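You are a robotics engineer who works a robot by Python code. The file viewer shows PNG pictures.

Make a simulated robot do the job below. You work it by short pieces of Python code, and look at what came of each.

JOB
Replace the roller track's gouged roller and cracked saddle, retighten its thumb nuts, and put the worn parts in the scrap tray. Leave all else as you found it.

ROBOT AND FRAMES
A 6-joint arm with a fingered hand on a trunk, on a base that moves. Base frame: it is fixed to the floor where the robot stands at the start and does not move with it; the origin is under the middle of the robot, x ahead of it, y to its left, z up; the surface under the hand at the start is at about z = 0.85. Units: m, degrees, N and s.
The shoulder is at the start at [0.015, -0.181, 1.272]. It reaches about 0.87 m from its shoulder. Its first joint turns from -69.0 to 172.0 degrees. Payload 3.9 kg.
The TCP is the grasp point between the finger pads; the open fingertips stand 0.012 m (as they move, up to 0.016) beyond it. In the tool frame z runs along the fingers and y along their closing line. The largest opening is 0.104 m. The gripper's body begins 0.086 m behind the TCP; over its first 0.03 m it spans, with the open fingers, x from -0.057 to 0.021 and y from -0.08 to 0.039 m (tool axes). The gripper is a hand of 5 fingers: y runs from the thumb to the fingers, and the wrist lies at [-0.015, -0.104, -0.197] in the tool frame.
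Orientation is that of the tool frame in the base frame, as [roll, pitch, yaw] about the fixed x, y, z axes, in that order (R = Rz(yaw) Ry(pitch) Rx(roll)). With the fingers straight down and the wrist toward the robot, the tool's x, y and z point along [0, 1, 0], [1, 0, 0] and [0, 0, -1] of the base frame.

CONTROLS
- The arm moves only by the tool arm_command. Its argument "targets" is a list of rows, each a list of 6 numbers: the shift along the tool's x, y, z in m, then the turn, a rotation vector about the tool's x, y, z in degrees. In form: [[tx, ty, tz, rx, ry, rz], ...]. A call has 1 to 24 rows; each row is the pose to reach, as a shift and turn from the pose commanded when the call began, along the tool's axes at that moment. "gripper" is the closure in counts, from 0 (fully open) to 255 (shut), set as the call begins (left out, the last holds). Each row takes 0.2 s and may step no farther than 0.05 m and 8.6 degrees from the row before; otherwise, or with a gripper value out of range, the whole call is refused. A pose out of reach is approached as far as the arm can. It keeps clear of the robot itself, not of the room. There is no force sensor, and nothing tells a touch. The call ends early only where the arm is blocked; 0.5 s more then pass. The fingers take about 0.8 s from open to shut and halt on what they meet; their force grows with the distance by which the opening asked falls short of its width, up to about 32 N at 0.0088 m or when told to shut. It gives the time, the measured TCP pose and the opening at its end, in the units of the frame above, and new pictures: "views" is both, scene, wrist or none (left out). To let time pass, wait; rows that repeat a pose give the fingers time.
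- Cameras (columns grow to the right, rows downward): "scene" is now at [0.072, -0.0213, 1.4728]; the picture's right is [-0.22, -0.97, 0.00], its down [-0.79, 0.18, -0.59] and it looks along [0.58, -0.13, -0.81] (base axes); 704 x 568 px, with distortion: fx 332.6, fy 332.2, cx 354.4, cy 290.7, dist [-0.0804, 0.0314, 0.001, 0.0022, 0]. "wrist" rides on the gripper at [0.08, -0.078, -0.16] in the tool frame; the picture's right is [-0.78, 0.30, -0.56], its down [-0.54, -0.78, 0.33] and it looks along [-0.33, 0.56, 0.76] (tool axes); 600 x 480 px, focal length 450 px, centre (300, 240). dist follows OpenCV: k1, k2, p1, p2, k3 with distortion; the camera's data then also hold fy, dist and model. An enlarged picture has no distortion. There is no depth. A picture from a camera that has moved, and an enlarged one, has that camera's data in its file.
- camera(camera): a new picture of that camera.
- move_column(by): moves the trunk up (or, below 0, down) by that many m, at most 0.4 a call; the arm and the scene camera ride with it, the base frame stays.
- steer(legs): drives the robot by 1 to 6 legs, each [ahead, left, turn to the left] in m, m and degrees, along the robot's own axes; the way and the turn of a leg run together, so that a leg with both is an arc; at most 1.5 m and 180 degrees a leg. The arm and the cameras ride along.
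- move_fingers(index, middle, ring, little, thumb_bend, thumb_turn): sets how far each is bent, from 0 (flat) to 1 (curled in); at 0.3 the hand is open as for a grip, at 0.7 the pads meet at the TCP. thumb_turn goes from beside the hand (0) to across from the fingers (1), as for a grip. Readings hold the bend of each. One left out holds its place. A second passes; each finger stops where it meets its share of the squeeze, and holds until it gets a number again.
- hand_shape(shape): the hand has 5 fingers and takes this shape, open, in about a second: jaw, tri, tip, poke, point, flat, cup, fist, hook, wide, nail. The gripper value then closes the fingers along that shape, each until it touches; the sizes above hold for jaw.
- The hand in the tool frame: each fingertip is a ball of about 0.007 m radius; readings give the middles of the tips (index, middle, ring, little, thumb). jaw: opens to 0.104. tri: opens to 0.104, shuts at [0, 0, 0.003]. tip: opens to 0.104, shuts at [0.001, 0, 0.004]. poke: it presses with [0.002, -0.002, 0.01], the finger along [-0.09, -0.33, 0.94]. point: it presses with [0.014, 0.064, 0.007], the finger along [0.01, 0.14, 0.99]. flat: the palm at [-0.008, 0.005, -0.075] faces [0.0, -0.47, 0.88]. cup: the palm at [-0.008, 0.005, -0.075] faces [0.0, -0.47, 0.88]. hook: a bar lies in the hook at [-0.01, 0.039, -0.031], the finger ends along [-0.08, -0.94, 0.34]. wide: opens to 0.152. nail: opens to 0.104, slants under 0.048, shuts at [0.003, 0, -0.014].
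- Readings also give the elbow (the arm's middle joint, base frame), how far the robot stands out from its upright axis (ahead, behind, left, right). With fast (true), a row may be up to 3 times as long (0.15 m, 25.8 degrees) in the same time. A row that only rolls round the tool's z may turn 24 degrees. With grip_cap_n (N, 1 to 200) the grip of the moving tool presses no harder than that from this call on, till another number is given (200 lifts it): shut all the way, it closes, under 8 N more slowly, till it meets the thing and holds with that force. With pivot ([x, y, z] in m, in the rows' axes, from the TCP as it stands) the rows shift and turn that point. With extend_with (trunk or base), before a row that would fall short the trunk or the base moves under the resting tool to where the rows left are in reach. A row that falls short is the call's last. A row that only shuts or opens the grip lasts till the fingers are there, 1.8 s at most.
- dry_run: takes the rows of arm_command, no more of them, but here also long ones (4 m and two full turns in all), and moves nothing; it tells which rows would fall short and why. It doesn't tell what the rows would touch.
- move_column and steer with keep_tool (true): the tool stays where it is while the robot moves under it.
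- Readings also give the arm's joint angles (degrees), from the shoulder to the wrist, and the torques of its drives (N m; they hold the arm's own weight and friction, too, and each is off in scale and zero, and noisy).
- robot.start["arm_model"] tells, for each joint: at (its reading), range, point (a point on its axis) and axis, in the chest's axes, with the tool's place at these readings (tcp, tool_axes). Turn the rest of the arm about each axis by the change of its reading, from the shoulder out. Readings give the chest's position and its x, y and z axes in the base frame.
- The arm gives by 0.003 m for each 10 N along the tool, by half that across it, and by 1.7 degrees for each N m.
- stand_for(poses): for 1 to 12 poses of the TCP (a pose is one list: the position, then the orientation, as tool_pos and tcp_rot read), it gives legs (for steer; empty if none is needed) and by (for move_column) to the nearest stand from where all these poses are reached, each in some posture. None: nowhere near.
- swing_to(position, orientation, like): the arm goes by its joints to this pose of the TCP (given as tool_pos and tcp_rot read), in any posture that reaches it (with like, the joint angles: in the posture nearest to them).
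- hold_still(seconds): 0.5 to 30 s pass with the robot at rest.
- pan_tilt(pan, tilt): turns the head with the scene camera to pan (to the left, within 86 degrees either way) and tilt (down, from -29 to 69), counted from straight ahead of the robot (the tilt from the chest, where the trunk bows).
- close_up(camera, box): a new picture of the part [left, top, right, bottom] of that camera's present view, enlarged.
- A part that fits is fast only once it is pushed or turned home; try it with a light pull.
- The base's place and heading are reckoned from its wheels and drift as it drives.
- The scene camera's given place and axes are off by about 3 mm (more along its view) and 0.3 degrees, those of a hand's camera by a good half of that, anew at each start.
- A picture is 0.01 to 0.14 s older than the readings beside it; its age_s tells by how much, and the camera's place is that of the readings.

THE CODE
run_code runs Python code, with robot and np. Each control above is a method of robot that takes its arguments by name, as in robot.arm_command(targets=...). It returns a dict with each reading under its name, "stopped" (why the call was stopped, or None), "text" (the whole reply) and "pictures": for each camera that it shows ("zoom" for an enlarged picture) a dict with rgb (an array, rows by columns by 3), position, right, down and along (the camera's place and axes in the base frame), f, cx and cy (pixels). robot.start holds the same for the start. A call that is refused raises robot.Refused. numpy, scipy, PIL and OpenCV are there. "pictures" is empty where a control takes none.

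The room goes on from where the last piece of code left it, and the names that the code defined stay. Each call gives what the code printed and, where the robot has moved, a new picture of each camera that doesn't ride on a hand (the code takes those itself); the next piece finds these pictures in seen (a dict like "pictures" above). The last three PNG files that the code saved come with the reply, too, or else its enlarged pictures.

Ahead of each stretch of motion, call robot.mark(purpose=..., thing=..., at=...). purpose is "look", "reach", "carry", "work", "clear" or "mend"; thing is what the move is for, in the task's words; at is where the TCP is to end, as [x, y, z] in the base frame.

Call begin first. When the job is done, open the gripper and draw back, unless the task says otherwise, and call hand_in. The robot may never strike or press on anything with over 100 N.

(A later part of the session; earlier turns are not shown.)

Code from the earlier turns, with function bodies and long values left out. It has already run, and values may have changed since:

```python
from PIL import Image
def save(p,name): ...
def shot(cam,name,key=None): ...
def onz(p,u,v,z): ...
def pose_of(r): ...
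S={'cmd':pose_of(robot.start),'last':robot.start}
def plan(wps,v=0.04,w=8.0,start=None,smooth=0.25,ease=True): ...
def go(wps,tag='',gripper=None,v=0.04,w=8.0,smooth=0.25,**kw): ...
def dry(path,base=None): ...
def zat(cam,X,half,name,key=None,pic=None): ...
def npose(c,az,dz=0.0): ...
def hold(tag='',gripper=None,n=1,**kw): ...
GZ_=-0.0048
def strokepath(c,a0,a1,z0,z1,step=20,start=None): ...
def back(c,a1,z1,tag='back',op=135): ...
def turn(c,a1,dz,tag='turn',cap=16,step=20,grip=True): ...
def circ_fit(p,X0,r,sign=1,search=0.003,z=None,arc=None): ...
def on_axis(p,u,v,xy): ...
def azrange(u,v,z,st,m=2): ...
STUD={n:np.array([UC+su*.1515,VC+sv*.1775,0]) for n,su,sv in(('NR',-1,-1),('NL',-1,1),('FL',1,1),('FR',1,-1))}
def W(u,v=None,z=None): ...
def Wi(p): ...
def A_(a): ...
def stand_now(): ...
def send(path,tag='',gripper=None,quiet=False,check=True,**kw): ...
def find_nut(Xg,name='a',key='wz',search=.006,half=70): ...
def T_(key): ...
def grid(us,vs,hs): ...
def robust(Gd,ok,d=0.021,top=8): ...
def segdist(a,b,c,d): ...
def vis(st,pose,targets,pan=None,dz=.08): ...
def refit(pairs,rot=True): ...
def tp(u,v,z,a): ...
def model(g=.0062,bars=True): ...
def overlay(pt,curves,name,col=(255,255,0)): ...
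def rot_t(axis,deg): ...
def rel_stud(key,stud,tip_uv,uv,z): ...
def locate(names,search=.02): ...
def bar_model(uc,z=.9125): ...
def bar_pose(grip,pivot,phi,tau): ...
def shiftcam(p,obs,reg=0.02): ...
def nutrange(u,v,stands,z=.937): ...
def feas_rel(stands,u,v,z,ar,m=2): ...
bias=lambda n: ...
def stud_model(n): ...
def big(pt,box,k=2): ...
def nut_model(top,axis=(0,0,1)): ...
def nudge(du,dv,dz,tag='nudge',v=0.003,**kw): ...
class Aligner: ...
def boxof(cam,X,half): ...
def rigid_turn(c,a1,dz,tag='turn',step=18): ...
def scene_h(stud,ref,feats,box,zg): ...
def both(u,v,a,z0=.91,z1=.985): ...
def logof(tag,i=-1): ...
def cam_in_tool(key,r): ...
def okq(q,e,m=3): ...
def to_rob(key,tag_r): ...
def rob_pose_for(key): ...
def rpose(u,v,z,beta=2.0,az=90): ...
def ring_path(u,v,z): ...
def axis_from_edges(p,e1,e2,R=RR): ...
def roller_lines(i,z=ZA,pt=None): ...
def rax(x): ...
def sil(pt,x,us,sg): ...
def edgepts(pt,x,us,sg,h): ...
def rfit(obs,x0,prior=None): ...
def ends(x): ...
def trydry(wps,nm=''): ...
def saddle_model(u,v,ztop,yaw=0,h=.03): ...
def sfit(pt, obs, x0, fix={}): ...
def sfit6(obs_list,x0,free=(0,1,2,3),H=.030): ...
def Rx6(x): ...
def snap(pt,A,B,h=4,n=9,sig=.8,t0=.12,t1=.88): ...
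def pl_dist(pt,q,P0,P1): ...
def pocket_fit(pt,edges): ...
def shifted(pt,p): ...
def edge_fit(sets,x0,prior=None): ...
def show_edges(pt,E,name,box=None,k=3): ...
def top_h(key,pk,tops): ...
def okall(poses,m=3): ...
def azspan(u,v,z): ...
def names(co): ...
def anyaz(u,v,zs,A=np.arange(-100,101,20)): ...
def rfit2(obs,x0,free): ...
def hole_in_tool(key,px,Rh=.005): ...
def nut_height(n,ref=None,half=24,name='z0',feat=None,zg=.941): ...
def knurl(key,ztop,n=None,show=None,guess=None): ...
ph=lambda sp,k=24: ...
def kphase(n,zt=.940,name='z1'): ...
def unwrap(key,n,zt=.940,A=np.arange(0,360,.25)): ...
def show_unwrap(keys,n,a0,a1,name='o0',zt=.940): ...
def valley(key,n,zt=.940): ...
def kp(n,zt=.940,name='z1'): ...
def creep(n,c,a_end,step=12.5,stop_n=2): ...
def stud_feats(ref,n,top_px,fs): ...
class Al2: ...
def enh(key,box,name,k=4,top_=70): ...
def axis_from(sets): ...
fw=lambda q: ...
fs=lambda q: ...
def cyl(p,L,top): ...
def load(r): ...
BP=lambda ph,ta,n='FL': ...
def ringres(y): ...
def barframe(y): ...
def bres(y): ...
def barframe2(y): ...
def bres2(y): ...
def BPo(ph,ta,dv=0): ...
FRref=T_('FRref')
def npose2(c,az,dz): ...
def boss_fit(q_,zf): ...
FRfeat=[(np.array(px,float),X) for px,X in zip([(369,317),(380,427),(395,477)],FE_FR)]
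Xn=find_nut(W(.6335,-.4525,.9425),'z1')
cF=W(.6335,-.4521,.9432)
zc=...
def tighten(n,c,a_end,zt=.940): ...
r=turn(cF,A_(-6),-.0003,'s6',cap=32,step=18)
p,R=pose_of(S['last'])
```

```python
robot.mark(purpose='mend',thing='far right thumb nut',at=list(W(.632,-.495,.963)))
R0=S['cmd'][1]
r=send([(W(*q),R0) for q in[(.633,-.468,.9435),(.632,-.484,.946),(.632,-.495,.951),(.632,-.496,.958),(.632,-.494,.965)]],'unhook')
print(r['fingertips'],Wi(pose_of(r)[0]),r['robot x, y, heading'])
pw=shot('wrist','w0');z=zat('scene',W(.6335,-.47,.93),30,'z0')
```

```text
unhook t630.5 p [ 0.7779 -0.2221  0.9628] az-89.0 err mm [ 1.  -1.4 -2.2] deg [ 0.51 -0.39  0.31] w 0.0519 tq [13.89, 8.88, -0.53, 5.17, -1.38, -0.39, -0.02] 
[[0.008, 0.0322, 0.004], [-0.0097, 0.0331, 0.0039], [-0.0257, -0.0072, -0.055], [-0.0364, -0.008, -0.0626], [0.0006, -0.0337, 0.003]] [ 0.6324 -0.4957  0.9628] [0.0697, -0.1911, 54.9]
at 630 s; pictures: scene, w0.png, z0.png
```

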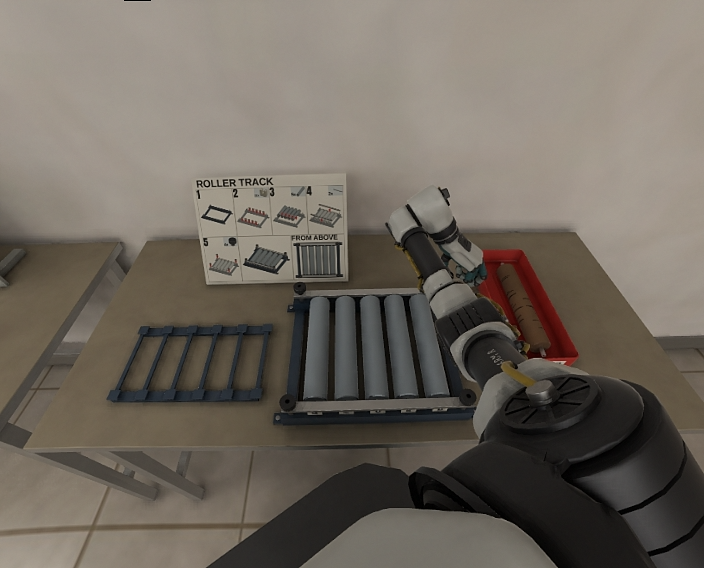

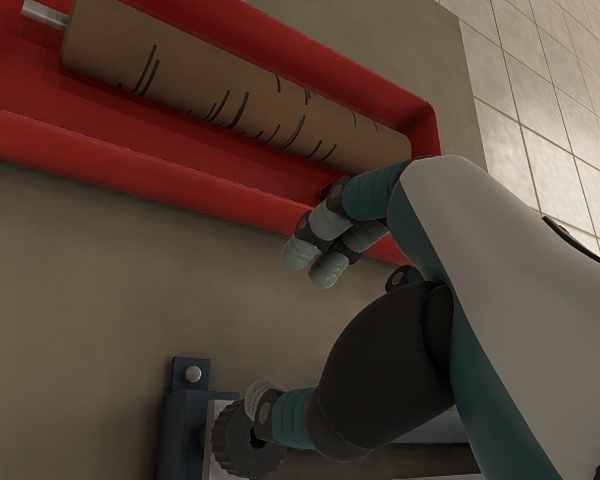

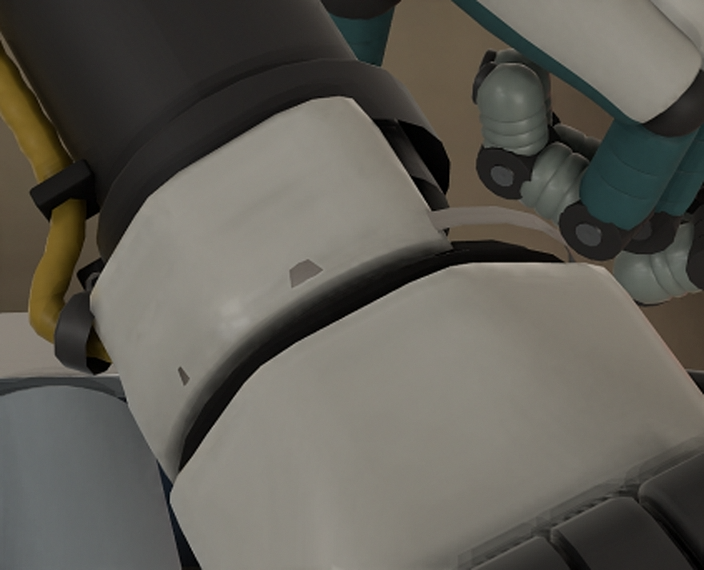

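```python
robot.mark(purpose='reach',thing='far right thumb nut',at=list(cF+[0,0,GZ_-.0036]))
zc=GZ_-.0036
r=go([npose(cF,A_(-40),.022),npose(cF,A_(55),.018),npose(cF,A_(60),zc)],'regrip',v=0.015,w=8);S['az']=A_(60)
v0=kp('FR');print(nut_height('FR',FRref,feat=FRfeat,name='z0',zg=.9395))
Xn=find_nut(W(.6335,-.4525,.9394),'z2');p,R=pose_of(r);print('nut in tool',R.T@(Xn-p))
```

```text
regrip t636.5 p [ 0.7629 -0.1821  0.9322] az81.5 err mm [ 1.2 -0.3 -2.6] deg [ 0.37 -0.26 -0.19] w 0.0517 tq [8.57, 15.1, -0.23, 3.2, -0.34, 0.44, 0.11] 
   valley 14.5 q 0.79 tips [[0.008, 0.0322], [-0.0097, 0.0331], [0.0006, -0.0337]]
(array([ 0.6335, -0.4526,  0.9394]), 3, np.float64(0.34))
nut px [310.8 238.1] score 0.39 off mm [-0.1 -0.1  0. ]
nut in tool [ 0.      0.0004 -0.0072]
at 637 s; pictures: scene, z1.png, z0.png, z2.png
```

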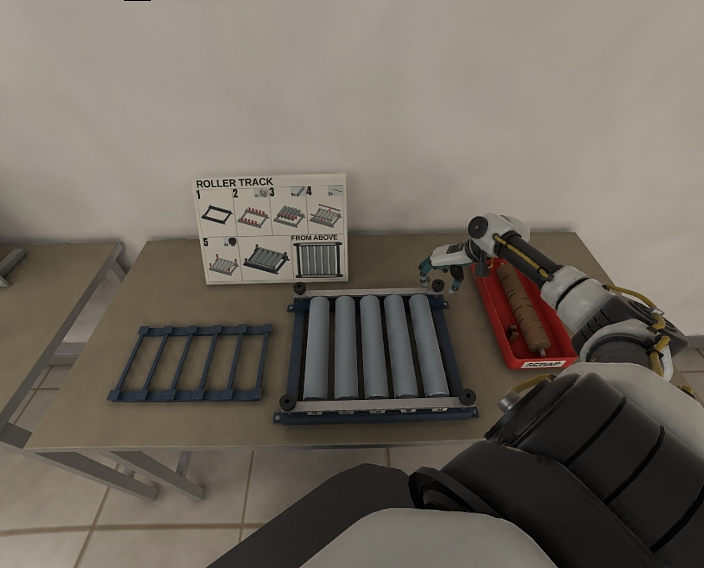

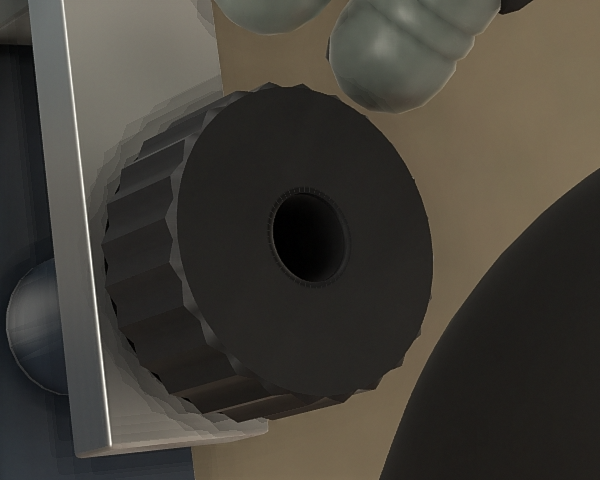

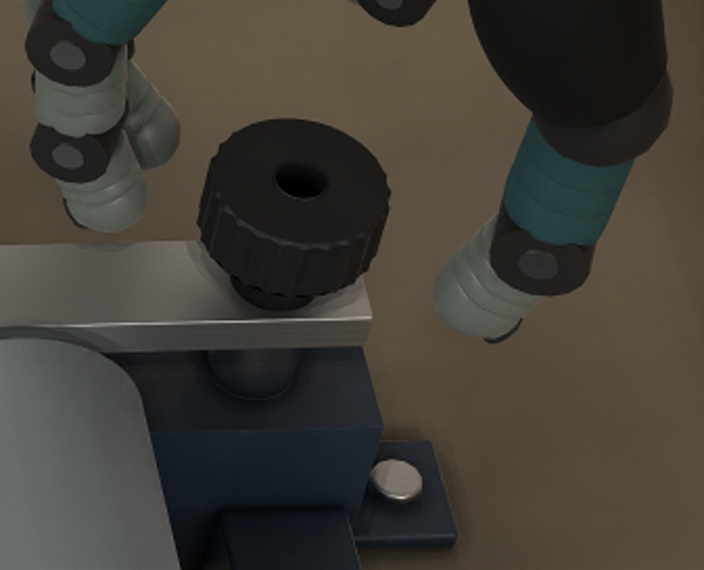

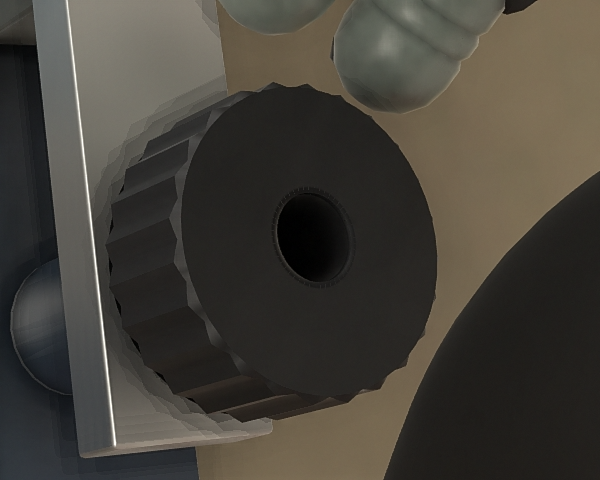

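```python
robot.mark(purpose='work',thing='far right thumb nut',at=list(cF+[0,0,zc+.003]))
zc+=.003
r=send([npose(cF,A_(60),zc)]+strokepath(cF,A_(60),A_(26),zc,zc,10,start=npose(cF,A_(60),zc))[:0],'grip',gripper=255,grip_cap_n=32)
if r['grip_width']>.026:r=hold('grip2')
r=turn(cF,A_(26),0,'t7',step=10,grip=False);v1=kp('FR');print(load(r),'turned',(v0-v1+1.5)%15-1.5)
```

```text
grip t637.2 p [ 0.7615 -0.1805  0.9362] az81.5 err mm [-0.2  1.3 -1.6] deg [ 0.37 -0.26 -0.19] w 0.0388 tq [7.52, 16.08, -0.52, 3.11, -0.24, 0.61, 0.04] 
grip2 t638.1 p [ 0.7611 -0.1807  0.936 ] az81.5 err mm [-0.6  1.1 -1.8] deg [ 0.38 -0.16 -0.19] w 0.025 tq [8.1, 16.04, -0.56, 2.99, -0.39, 0.97, -0.01] 
t7 t639.7 p [ 0.7595 -0.1812  0.9346] az48.3 err mm [-2.1 -0.1 -3.2] deg [ 0.58 -0.25  0.61] w 0.0183 tq [8.48, 17.4, -0.34, 1.22, -1.88, 1.18, 0.2] 
   valley 14.5 q 0.79 tips [[0.012, 0.0148], [-0.0176, 0.017], [-0.0087, -0.016]]
(np.float64(0.61), [[0.012, 0.0148], [-0.0176, 0.017], [-0.0087, -0.016]]) turned 0.0
at 640 s; pictures: scene, z1.png
```

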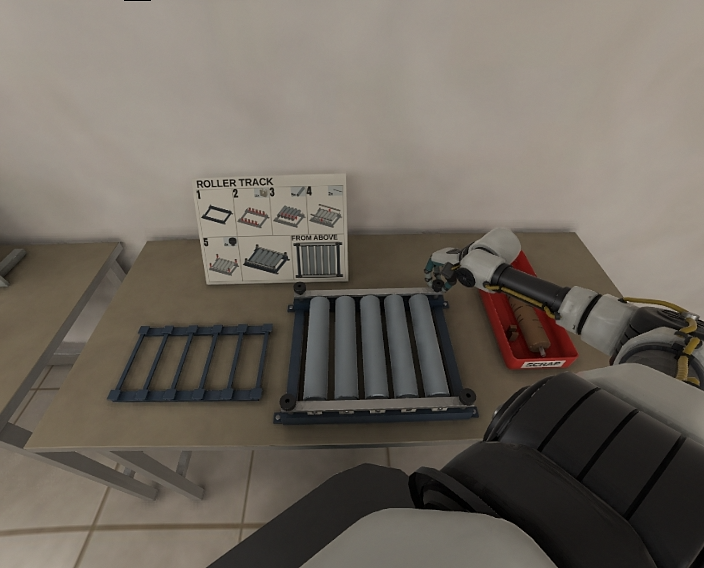

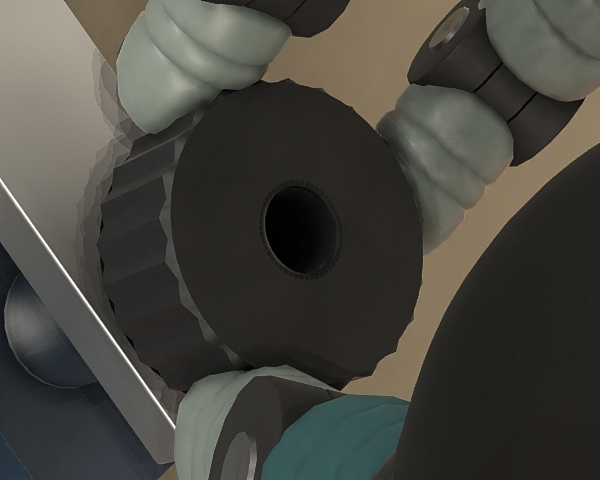

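```python
v0=v1
r=turn(cF,A_(15),0,'t7b',step=11,grip=False);v1=kp('FR');print(load(r),'turned',(v0-v1+1.5)%15-1.5)
```

```text
t7b t640.6 p [ 0.7626 -0.181   0.9365] az37.3 err mm [ 0.9 -0.2 -1.3] deg [ 0.82 -0.26  0.61] w 0.0188 tq [6.88, 14.11, -0.46, 4.75, -0.58, 0.78, 0.55] 
   valley 14.2 q 0.80 tips [[0.0079, 0.0188], [-0.0094, 0.0188], [-0.0072, -0.0165]]
(np.float64(0.6), [[0.0079, 0.0188], [-0.0094, 0.0188], [-0.0072, -0.0165]]) turned 0.3000000000000007
at 641 s; pictures: scene, z1.png
```

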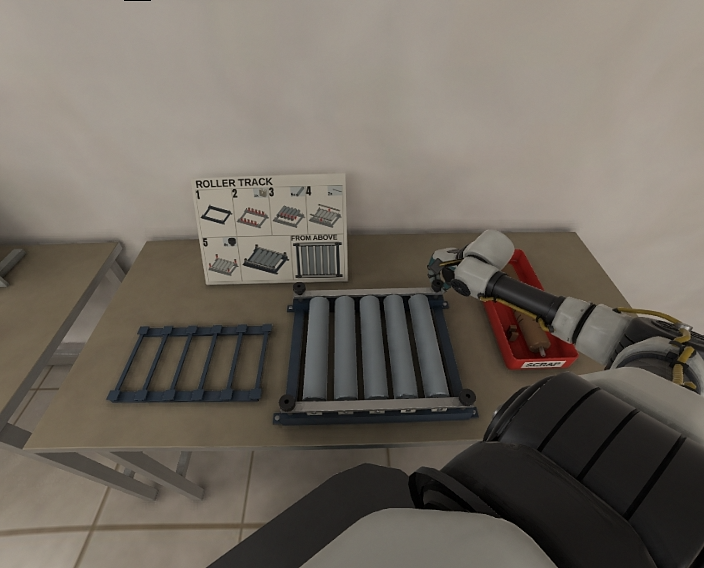

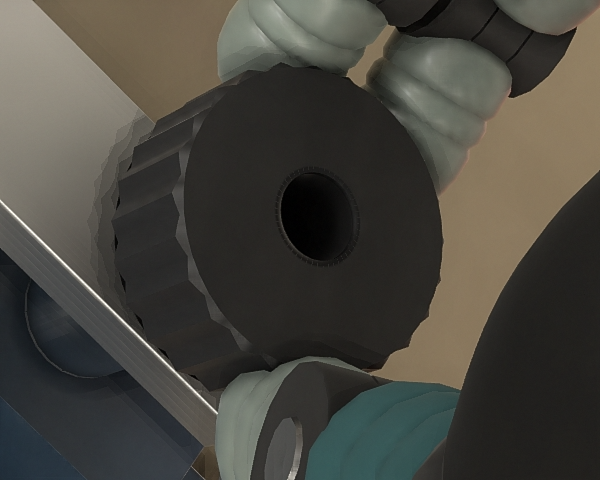

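```python
robot.mark(purpose='clear',thing='far right thumb nut',at=list(cF+[0,0,.022]))
r=hold('open',gripper=130)
print(r['grip_width'],load(r))
r=go([npose(cF,S['az'],.022)],'up',v=0.02)
z=zat('scene',W(.6335,-.085,.912),24,'z0','FLref');FLref=T_('FLref')
cL=W(.6335,-.0975,.9412);print(azrange(.6335,-.0975,.937,stand_now()))
w_=[tp(.63,-.40,.966,25),npose(cL,A_(98),.024)]
print(dry(plan(w_,.04,8))[:200]);print(dry(w_+[npose(cL,A_(a_),GZ_) for a_ in range(98,-75,-10)])[:300])
```

```text
open t642.2 p [ 0.7619 -0.1813  0.9367] az36.6 err mm [ 0.2 -0.5 -1.1] deg [ 0.82 -0.26 -0.09] w 0.0514 tq [6.36, 13.58, -0.65, 2.91, -0.99, 0.66, 0.04] 
0.0514 (np.float64(-0.1), [[0.008, 0.0328], [-0.0089, 0.0329], [-0.0002, -0.0331]])
up t643.1 p [ 0.7621 -0.1798  0.9632] az36.6 err mm [ 0.4  1.  -2. ] deg [ 0.74 -0.32 -0.09] w 0.0512 tq [5.98, 13.6, -0.41, 1.95, -0.95, 0.59, 0.08] 
[(-61, 108)]
every row is in reach
fingertips at the last pose, as now bent (base frame): [[0.608, 0.171, 0.963], [0.623, 0.18, 0.963], [0.656, 0.152, 1.023], [0.668, 0.157, 1.029], [0.648, 0.118, 0.963]]
every row is in reach
fingertips at the last pose, as now bent (base frame): [[0.66, 0.129, 0.934], [0.647, 0.118, 0.933], [0.608, 0.138, 0.993], [0.598, 0.132, 0.999], [0.611, 0.175, 0.935]]
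at 643 s; pictures: scene, z0.png
```

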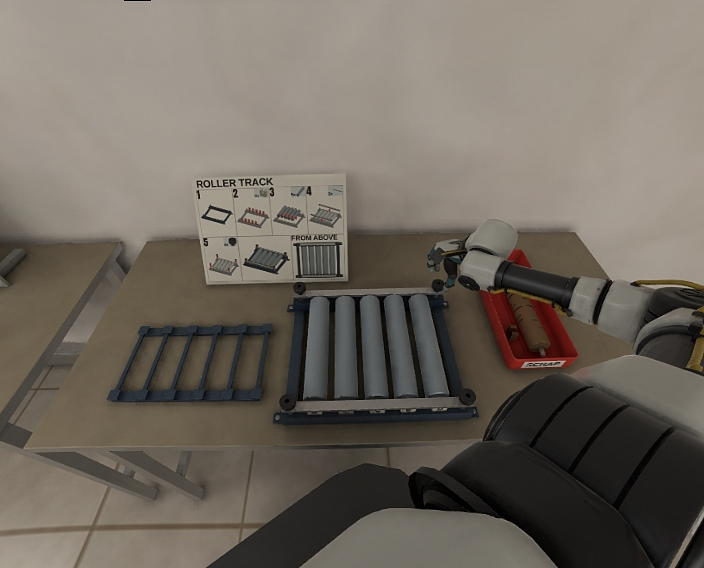

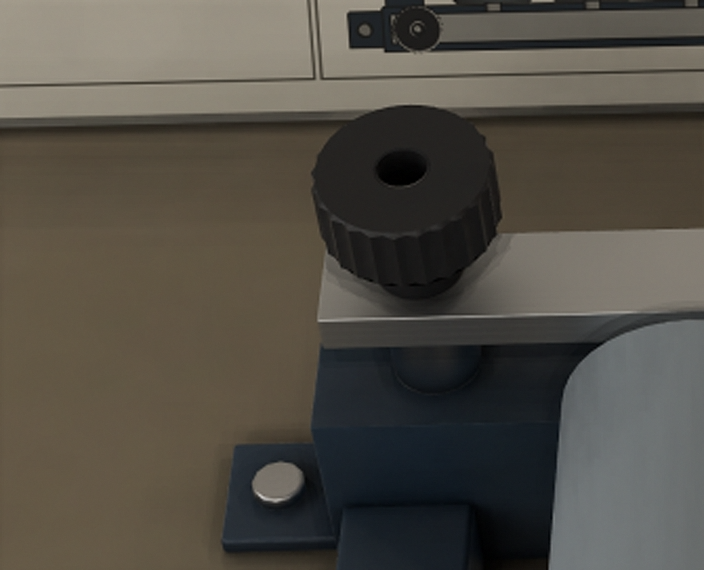

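```python
FLfeat=[(np.array([279.,482]),np.array([.6325,-.0637,.857])),(np.array([312.,428]),np.array([.6173,-.0762,.89]))]
print([onz(FLref,*uv,X[2]) for uv,X in FLfeat]);print(nut_height('FL',FLref,feat=FLfeat,name='z0'))
robot.mark(purpose='reach',thing='far left thumb nut',at=list(cL+[0,0,GZ_]))
r=go(w_,'toFL',v=0.04,w=8)
Xn=find_nut(W(.6335,-.0975,.941),'z1');p,R=pose_of(r);print(Wi(Xn),Wi(p),Wi(S['cmd'][0]),'in tool',R.T@(Xn-p))
```

```text
[array([ 0.6346, -0.064 ,  0.857 ]), array([ 0.6199, -0.0761,  0.89  ])]
(array([ 0.6334, -0.097 ,  0.9412]), 2, np.float64(0.42))
toFL t646.2 p [0.6327 0.1473 0.9668] az119.9 err mm [1.5 0.1 1.6] deg [ 0.65 -0.32  0.21] w 0.0512 tq [18.76, 2.67, -0.37, 6.86, -0.04, 0.43, 0.08] 
nut px [329.7 240.8] score 0.41 off mm [1.4 1.7 0. ]
[ 0.6354 -0.0964  0.941 ] [ 0.634  -0.0987  0.9668] [ 0.6326 -0.0983  0.9652] in tool [-0.0014  0.0019  0.0258]
at 646 s; pictures: scene, z0.png, z1.png
```

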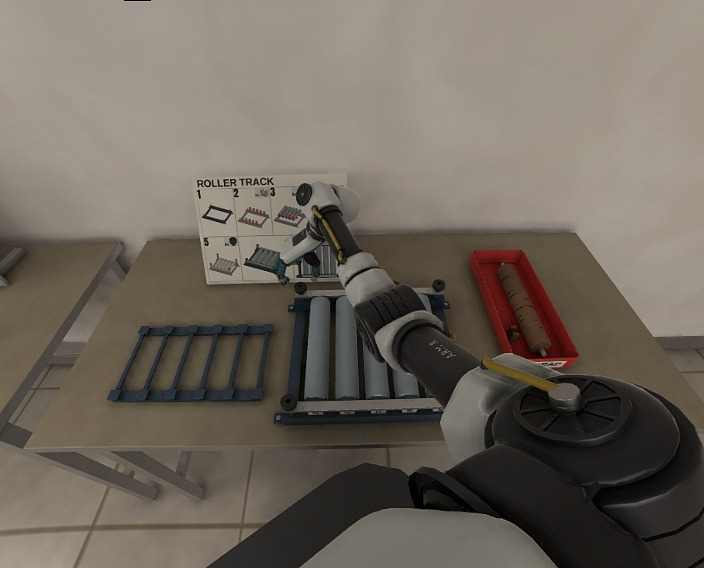

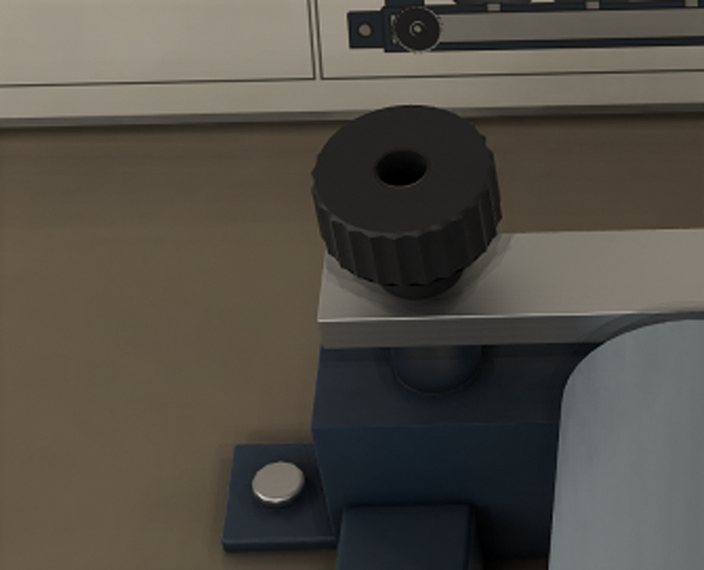

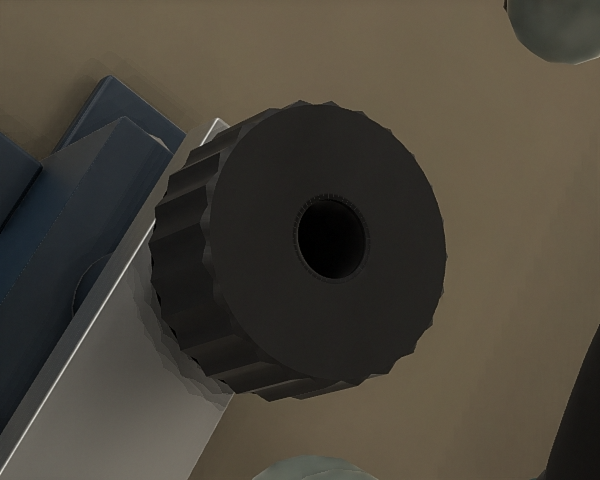

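```python
cL=W(.6337,-.0968,.9412);zc=GZ_-.0005;S['az']=A_(98)
r=go([npose(cL,A_(98),zc)],'down',v=0.012)
robot.mark(purpose='work',thing='far left thumb nut',at=list(cL+[0,0,zc]))
for k in range(2):
    r=turn(cL,A_(-66),-.0006,'t%d'%(k+1));print('  ',load(r));zc-=.0006
    r=back(cL,A_(98),zc,op=130);print('  ',nut_height('FL',FLref,feat=FLfeat,name='z0',zg=.9405))
Xn=find_nut(W(.6335,-.0975,.940),'z1');p,R=pose_of(r);print('in tool',R.T@(Xn-p));kp('FL')
```

```text
down t648.2 p [0.633  0.1485 0.9381] az119.9 err mm [1.8 0.6 2.2] deg [ 0.65 -0.32  0.21] w 0.0512 tq [18.4, 3.21, -0.55, 6.94, 0.08, 0.14, 0.12] 
t1 t652.5 p [0.6313 0.153  0.9358] az-44.2 err mm [-0.6  2.8  0.5] deg [ 0.72 -0.7   0.11] w 0.0243 tq [19.09, 2.29, -0.73, 5.83, -1.85, -1.17, 0.08] 
   (np.float64(0.11), [[0.0086, 0.018], [-0.0087, 0.02], [-0.0004, -0.0185]])
back t656.1 p [0.6327 0.1476 0.9368] az119.8 err mm [ 1.5 -0.3  1.5] deg [ 0.56 -0.37  0.11] w 0.0514 tq [19.33, 2.39, -0.34, 6.26, -0.02, 0.32, 0.1] 
   (array([ 0.6334, -0.097 ,  0.9406]), 2, np.float64(0.4))
t2 t660.2 p [0.6333 0.1543 0.9361] az-44.3 err mm [1.4 4.1 1.4] deg [ 0.86 -0.98  0.01] w 0.0233 tq [18.04, 1.61, -0.37, 4.24, -1.62, -1.67, -0.04] 
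   (np.float64(0.01), [[0.0095, 0.0169], [-0.009, 0.02], [0.0004, -0.0191]])
back t663.6 p [0.6326 0.1468 0.9365] az119.8 err mm [ 1.4 -1.1  1.8] deg [ 0.52 -0.51  0.11] w 0.0511 tq [18.46, 3.1, -0.1, 6.28, 0.11, 0.33, 0.04] 
   (array([ 0.6334, -0.0971,  0.9401]), 2, np.float64(0.41))
nut px [337.  249.6] score 0.43 off mm [2.5 1.6 0. ]
in tool [-0.003   0.0018 -0.0035]
   valley 12.7 q 0.78 tips [[0.0095, 0.0332], [-0.0086, 0.0316], [-0.0004, -0.0332]]
at 664 s; pictures: scene, z0.png, z1.png
```

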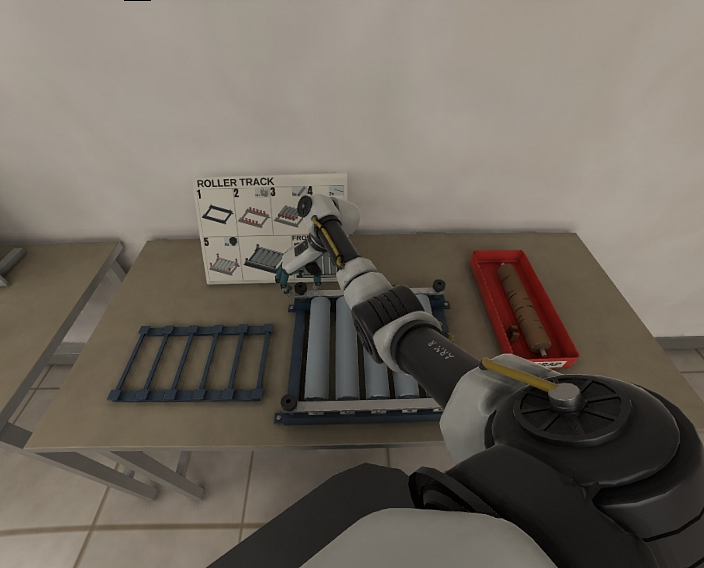

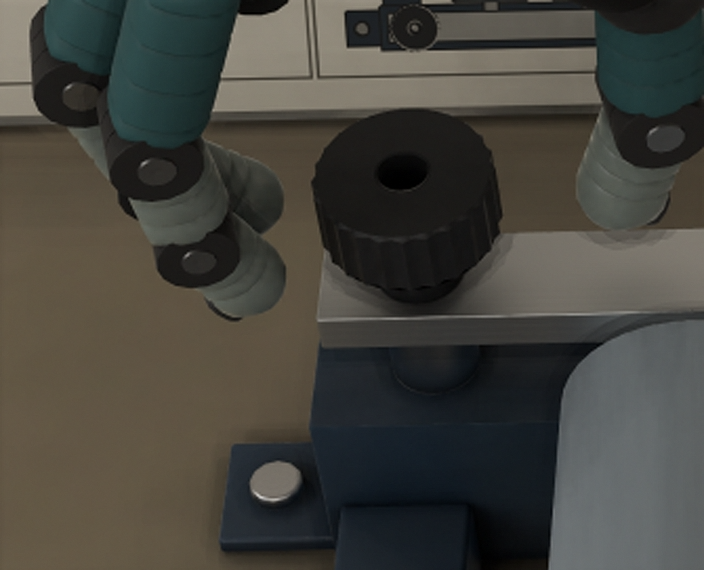

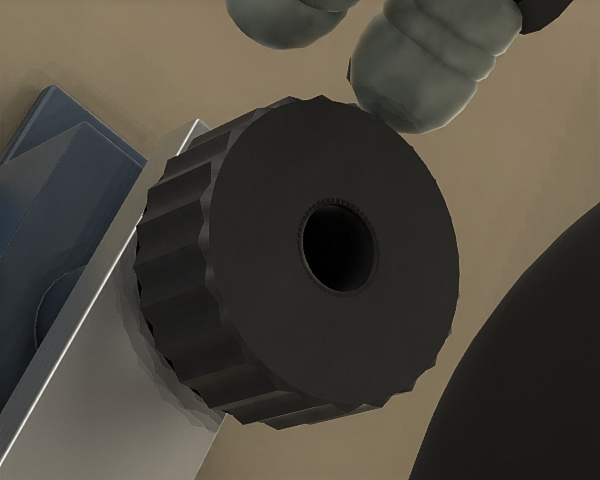

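```python
cL=W(.6348,-.0958,.9412)
def tighten(n,c,a_end,zt=.940,emax=1.0):
    v0=kp(n,zt);tot=0
    while True:
        e,f=load(S['last']);th=f[2][0];q7=S['last']['joint torques'][6]
        if e>=emax or q7>=.42:print('LOADED');return True
        step=30 if (th>-.002 and e<.35) else 20 if e<.55 and th>-.005 else 12
        if S['az']-step<A_(a_end)-1e-6:
            step=S['az']-A_(a_end)
            if step<8:print('range end');return False
        r=turn(c,S['az']-step,0,'tw',step=15,grip=False);v1=kp(n,zt);d=(v0-v1)%15
        d=max([c_ for c_ in(d-15,d,d+15,d+30) if c_<step+1.5]);v0=v1;tot+=d;print('   hand %.1f nut <=%.1f total %.1f'%(step,d,tot),load(r))
        if f[1][1]-r['fingertips'][1][1]>.005:print('SLIP');return None
r=turn(cL,A_(8),-.0003,'t3',cap=32,step=18);print(load(r))
print(tighten('FL',cL,-68))
```

```text
t3 t666.5 p [0.6295 0.1515 0.9346] az29.7 err mm [-1.7  0.6  0.2] deg [ 0.68 -0.19  0.01] w 0.0202 tq [18.25, 3.8, -0.44, 8.3, -2.49, 1.55, 0.03] 
(np.float64(0.01), [[0.0107, 0.0178], [-0.0089, 0.021], [-0.0004, -0.0185]])
   valley 0.9 q 0.76 tips [[0.0107, 0.0178], [-0.0089, 0.021], [-0.0004, -0.0185]]
tw t667.4 p [0.6294 0.1521 0.9355] az-0.2 err mm [-2.2  0.8  1.1] deg [ 1.   -0.6   0.11] w 0.0203 tq [18.46, 2.69, -0.25, 8.08, -2.78, 0.46, 0.12] 
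   valley 0.1 q 0.81 tips [[0.0107, 0.0176], [-0.0088, 0.0201], [-0.0004, -0.0185]]
   hand 30.0 nut <=30.8 total 30.8 (np.float64(0.1), [[0.0107, 0.0176], [-0.0088, 0.0201], [-0.0004, -0.0185]])
tw t668.5 p [0.6317 0.1535 0.935 ] az-30.0 err mm [-0.5  2.   0.6] deg [ 0.81 -0.59  0.31] w 0.0199 tq [20.81, 3.63, -0.49, 6.98, -2.71, -0.33, 0.14] 
   valley 14.4 q 0.73 tips [[0.0107, 0.0176], [-0.0088, 0.0201], [0.0013, -0.0179]]
   hand 30.0 nut <=30.7 total 61.5 (np.float64(0.31), [[0.0107, 0.0176], [-0.0088, 0.0201], [0.0013, -0.0179]])
tw t669.5 p [0.6331 0.1542 0.9362] az-46.1 err mm [0.5 2.7 1.8] deg [ 0.84 -0.44  0.21] w 0.0205 tq [21.43, 3.15, -0.56, 6.34, -2.32, -0.27, 0.28] 
   valley 11.5 q 0.73 tips [[0.009, 0.0182], [-0.0108, 0.0198], [0.0008, -0.0182]]
   hand 16.0 nut <=2.9 total 64.4 (np.float64(0.22), [[0.009, 0.0182], [-0.0108, 0.0198], [0.0008, -0.0182]])
range end
False
at 670 s; pictures: scene, z1.png
```

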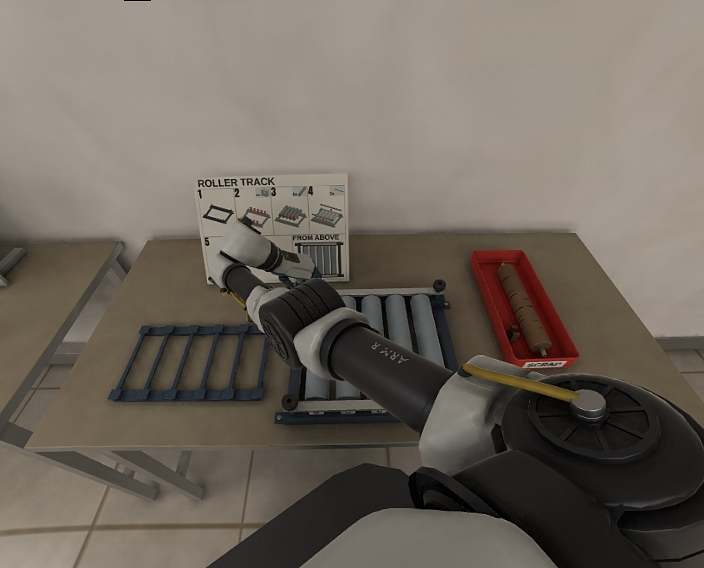

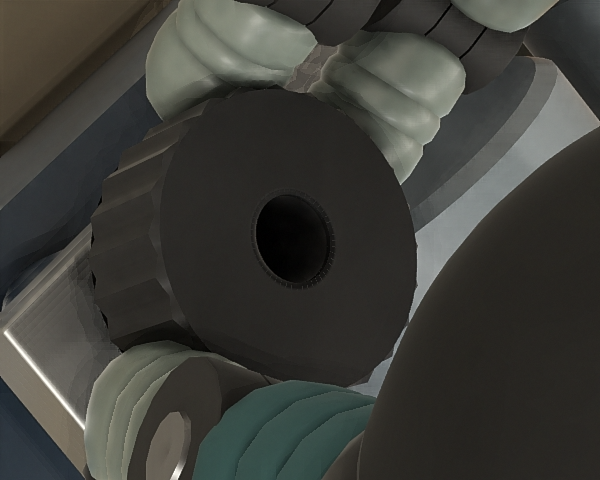

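```python
zc-=.0005
r=back(cL,A_(70),zc,op=130);print('  ',nut_height('FL',FLref,feat=FLfeat,name='z0',zg=.9400));v0=kp('FL')
r=turn(cL,A_(40),0,'t4',cap=32,step=15);print(load(r))
print(tighten('FL',cL,-66,emax=.95))
```

```text
back t672.7 p [0.6315 0.1492 0.9352] az91.8 err mm [ 0.1 -0.4  1. ] deg [ 0.32 -0.49  0.11] w 0.0508 tq [17.5, 3.31, -0.36, 7.18, -0.19, 0.54, 0.06] 
   (array([ 0.6334, -0.0971,  0.9395]), 2, np.float64(0.38))
   valley 12.1 q 0.80 tips [[0.0089, 0.0328], [-0.0092, 0.0327], [0.0006, -0.034]]
t4 t675.3 p [0.6306 0.15   0.9354] az61.9 err mm [-0.5 -0.2  1.2] deg [0.85 0.11 0.21] w 0.0195 tq [17.07, 5.09, -0.57, 8.08, -2.08, 1.25, -0.03] 
(np.float64(0.2), [[0.0102, 0.0165], [-0.0077, 0.0216], [-0.0036, -0.0181]])
   valley 9.7 q 0.78 tips [[0.0102, 0.0165], [-0.0077, 0.0216], [-0.0036, -0.0181]]
tw t676.3 p [0.6302 0.1509 0.9349] az42.1 err mm [-1.   0.3  0.7] deg [ 0.69 -0.32  0.41] w 0.0198 tq [16.46, 4.3, -0.58, 7.58, -2.21, 0.82, 0.14] 
   valley 5.3 q 0.79 tips [[0.0087, 0.0176], [-0.0118, 0.0195], [-0.0036, -0.0181]]
   hand 20.0 nut <=19.4 total 19.4 (np.float64(0.41), [[0.0087, 0.0176], [-0.0118, 0.0195], [-0.0036, -0.0181]])
tw t677.3 p [0.6306 0.1532 0.9343] az22.4 err mm [-0.7  2.2  0.1] deg [ 0.76 -0.55  0.71] w 0.0193 tq [15.15, 4.93, -0.39, 7.2, -2.94, -0.29, 0.18] 
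   valley 6.2 q 0.77 tips [[0.0087, 0.0172], [-0.0108, 0.0194], [-0.0046, -0.0187]]
   hand 20.0 nut <=14.1 total 33.5 (np.float64(0.7), [[0.0087, 0.0172], [-0.0108, 0.0194], [-0.0046, -0.0187]])
tw t677.9 p [0.6303 0.1538 0.9345] az10.9 err mm [-1.2  2.6  0.3] deg [ 0.83 -0.66  1.21] w 0.0192 tq [15.79, 4.03, -0.37, 7.66, -3.07, -0.76, 0.19] 
   valley 14.6 q 0.78 tips [[0.0087, 0.0172], [-0.0113, 0.0197], [-0.005, -0.0176]]
   hand 12.0 nut <=6.6 total 40.1 (np.float64(1.2), [[0.0087, 0.0172], [-0.0113, 0.0197], [-0.005, -0.0176]])
LOADED
True
at 678 s; pictures: scene, z0.png, z1.png
```

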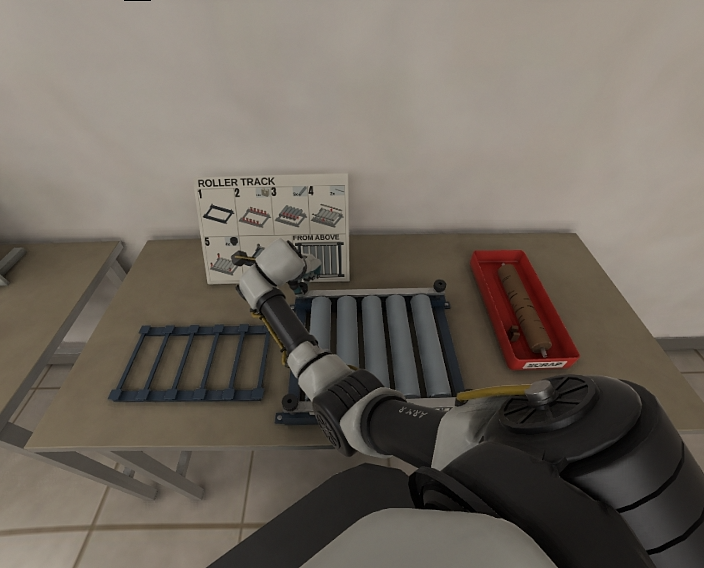

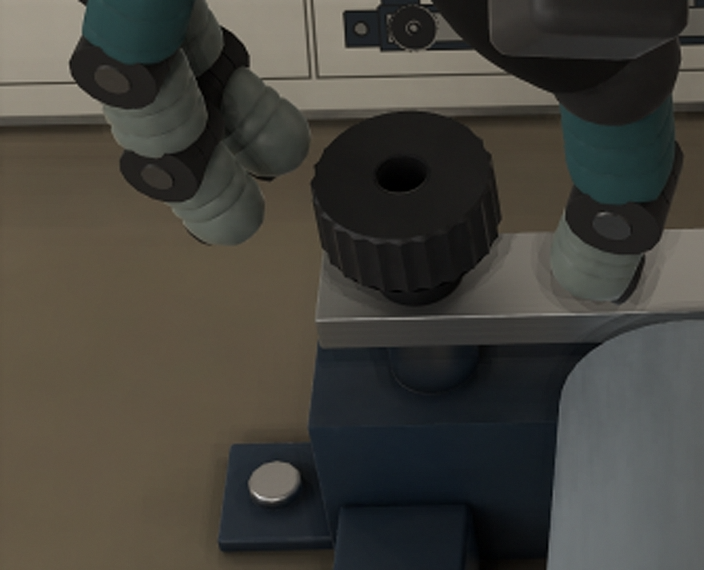

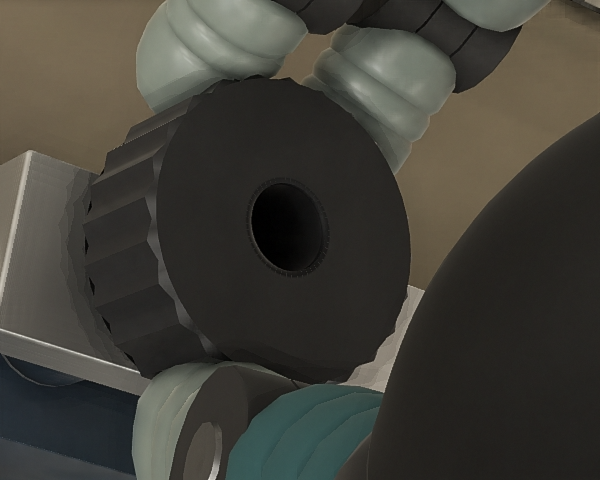

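```python
robot.mark(purpose='clear',thing='far left thumb nut',at=list(cL+[0,0,.03]))
r=hold('open',gripper=130);print(load(r));kp('FL')
print(robot.start['tool_pos'],robot.start['tcp_rot'])
for nm,w_ in dict(a=[npose(cL,S['az'],.03),tp(.60,-.14,1.02,0),tp(.50,-.20,1.06,20)],
                  b=[npose(cL,S['az'],.03),tp(.60,-.20,1.0,0),tp(.56,-.45,1.03,-10),tp(.42,-.72,1.05,-50)],
                  c=[npose(cL,S['az'],.03),tp(.60,-.20,1.0,-10),tp(.55,-.50,1.02,-40),tp(.30,-.80,1.05,-70)]).items():
    print(nm,dry(plan(w_,.04,8))[:220])
```

```text
open t679.5 p [0.6322 0.151  0.9362] az9.7 err mm [ 0.7 -0.2  2. ] deg [ 0.54 -0.21  0.01] w 0.0518 tq [16.33, -0.46, -0.45, 6.71, -1.23, 0.54, 0.09] 
(np.float64(0.01), [[0.009, 0.0323], [-0.0089, 0.0333], [0.0003, -0.0341]])
   valley 0.1 q 0.80 tips [[0.009, 0.0323], [-0.0089, 0.0333], [0.0003, -0.0341]]
[0.4069, -0.3054, 1.052] [180.0, 0.0, 90.1]
a every row is in reach
fingertips at the last pose, as now bent (base frame): [[0.564, 0.031, 1.056], [0.576, 0.017, 1.057], [0.556, -0.022, 1.116], [0.563, -0.031, 1.121], [0.52, -0.02, 1.056]]
b would fall short: row 10, 11, 12, 13, 14, 15, 16, 17, 18, 19 (row 10: the arm can't take that pose from this posture; short by 0.04 m and 2.0 degrees; no clear posture reaches the last pose from here; it does with the ba
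c would fall short: row 11, 12, 13, 14, 15, 16, 17, 18, 19, 20, 21, 22, 23 (row 11: the arm can't take that pose from this posture; short by 0.019 m and 2.0 degrees; the last pose is in reach with the trunk moved by -0.4 m
at 679 s; pictures: scene, z1.png
```

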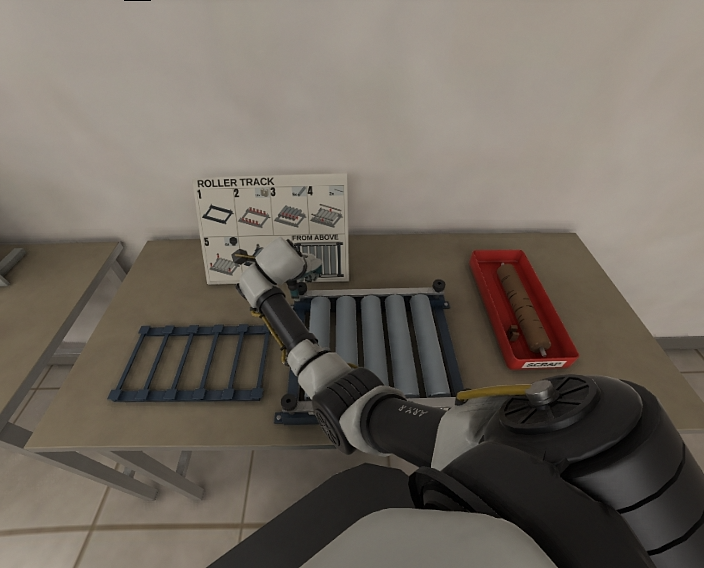

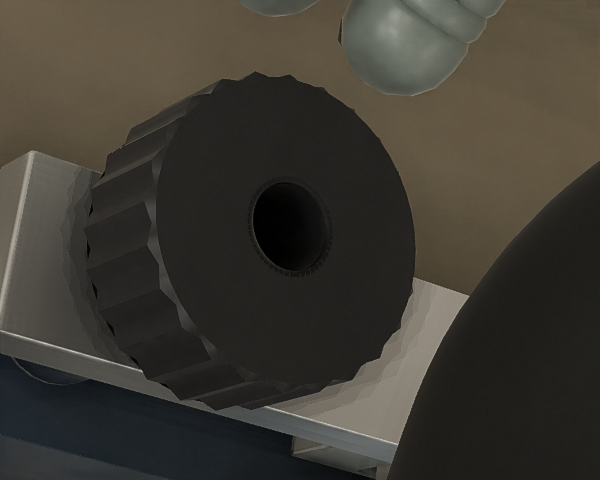

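```python
cands=[[npose(cL,S['az'],.03),tp(.62,-.14,1.01,0),tp(.63,-.50,1.07,40)],[npose(cL,S['az'],.03),tp(.62,-.14,1.01,0),tp(.64,-.45,1.06,50)],[npose(cL,S['az'],.03),tp(.60,-.14,1.02,0),tp(.50,-.20,1.06,20)]]
for w_ in cands:
    if dry(plan(w_[:1],.02,8)+plan(w_[1:],.04,8,start=w_[0])).startswith('every'):break
print(Wi(w_[-1][0]));robot.mark(purpose='clear',thing='roller track',at=list(w_[-1][0]))
r=go(w_[:1],'up',v=.02)
r=go(w_[1:],'away',gripper=0,v=.04,w=8)
z=zat('scene',W(.48,-.275,.9),125,'z0');z=zat('scene',W(.60,-.68,.87),75,'z1');z=zat('scene',W(.33,-.275,.905),105,'z2')
```

```text
[ 0.5  -0.2   1.06]
up t680.5 p [0.6319 0.1501 0.9737] az9.7 err mm [ 0.4 -1.1  2.5] deg [ 0.56 -0.31  0.01] w 0.0518 tq [16.9, -0.22, -0.34, 6.64, -1.13, 0.45, 0.03] 
away t682.9 p [0.5466 0.0004 1.0593] az41.8 err mm [ 1.  -3.3 -0.7] deg [ 0.76 -0.26  0.11] w 0.103 tq [10.62, 2.74, -0.43, 5.3, -0.64, 0.79, 0.07]
at 683 s; pictures: scene, z0.png, z1.png, z2.png
```

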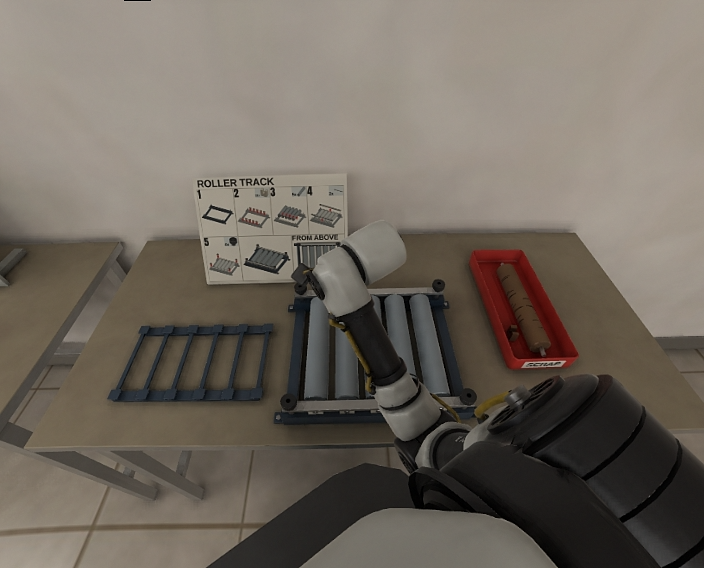

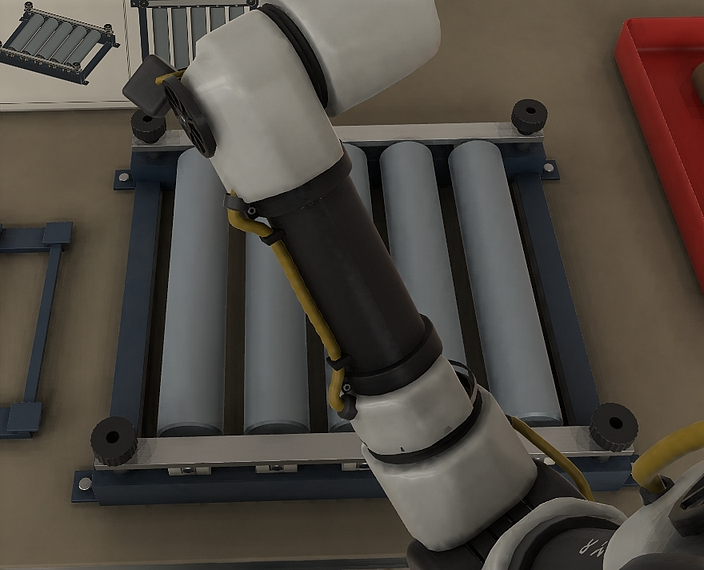

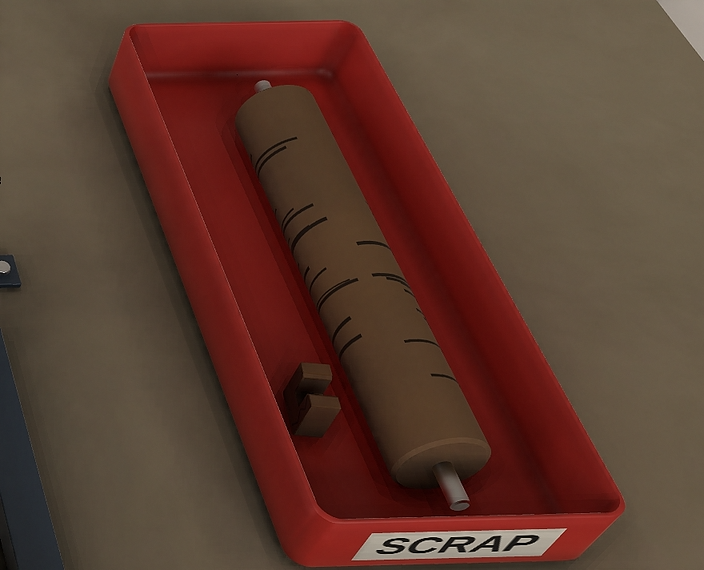

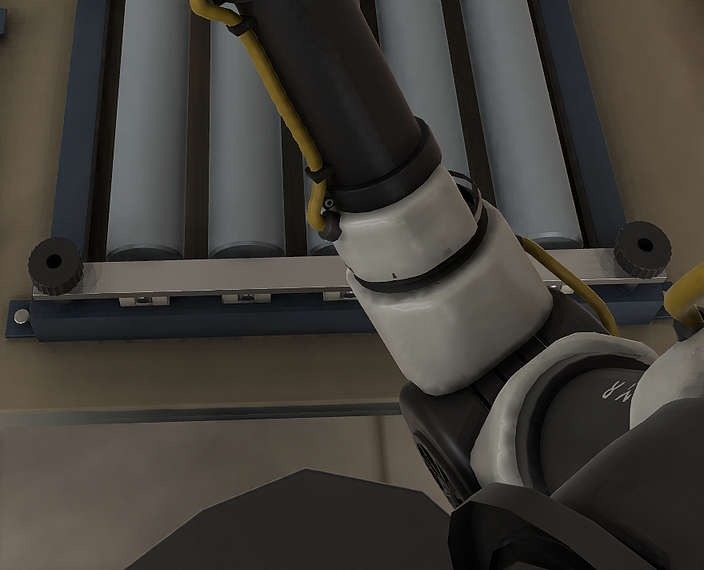

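```python
ims=[]
for n in('FL','FR','NL','NR'):
    z=zat('scene',W(STUD[n][0],STUD[n][1],.92),24,'x','fin'+n);p=T_('fin'+n)
    c,sc=circ_fit(p,np.r_[STUD[n][:2]+bias(n)[:2],.94],.0043,search=.004);print(n,on_axis(p,*c,STUD[n][:2]+bias(n)[:2]).round(4),round(sc,2))
    ims.append(np.array(Image.fromarray((np.clip(z['rgb']/200.,0,1)**.75*255).astype(np.uint8)).resize((528,428))))
Image.fromarray(np.concatenate([np.concatenate(ims[:2],1),np.concatenate(ims[2:],1)])).save('o0.png')
pw=shot('wrist','w0')
save(robot.start['pictures']['scene'],'s_start.png')
```

```text
FL [ 0.635  -0.0974  0.9404] 0.43
FR [ 0.635  -0.4524  0.9398] 0.4
NL [ 0.3309 -0.0968  0.9428] 0.4
NR [ 0.3318 -0.4517  0.9388] 0.44
at 683 s; pictures: o0.png, w0.png, s_start.png
```

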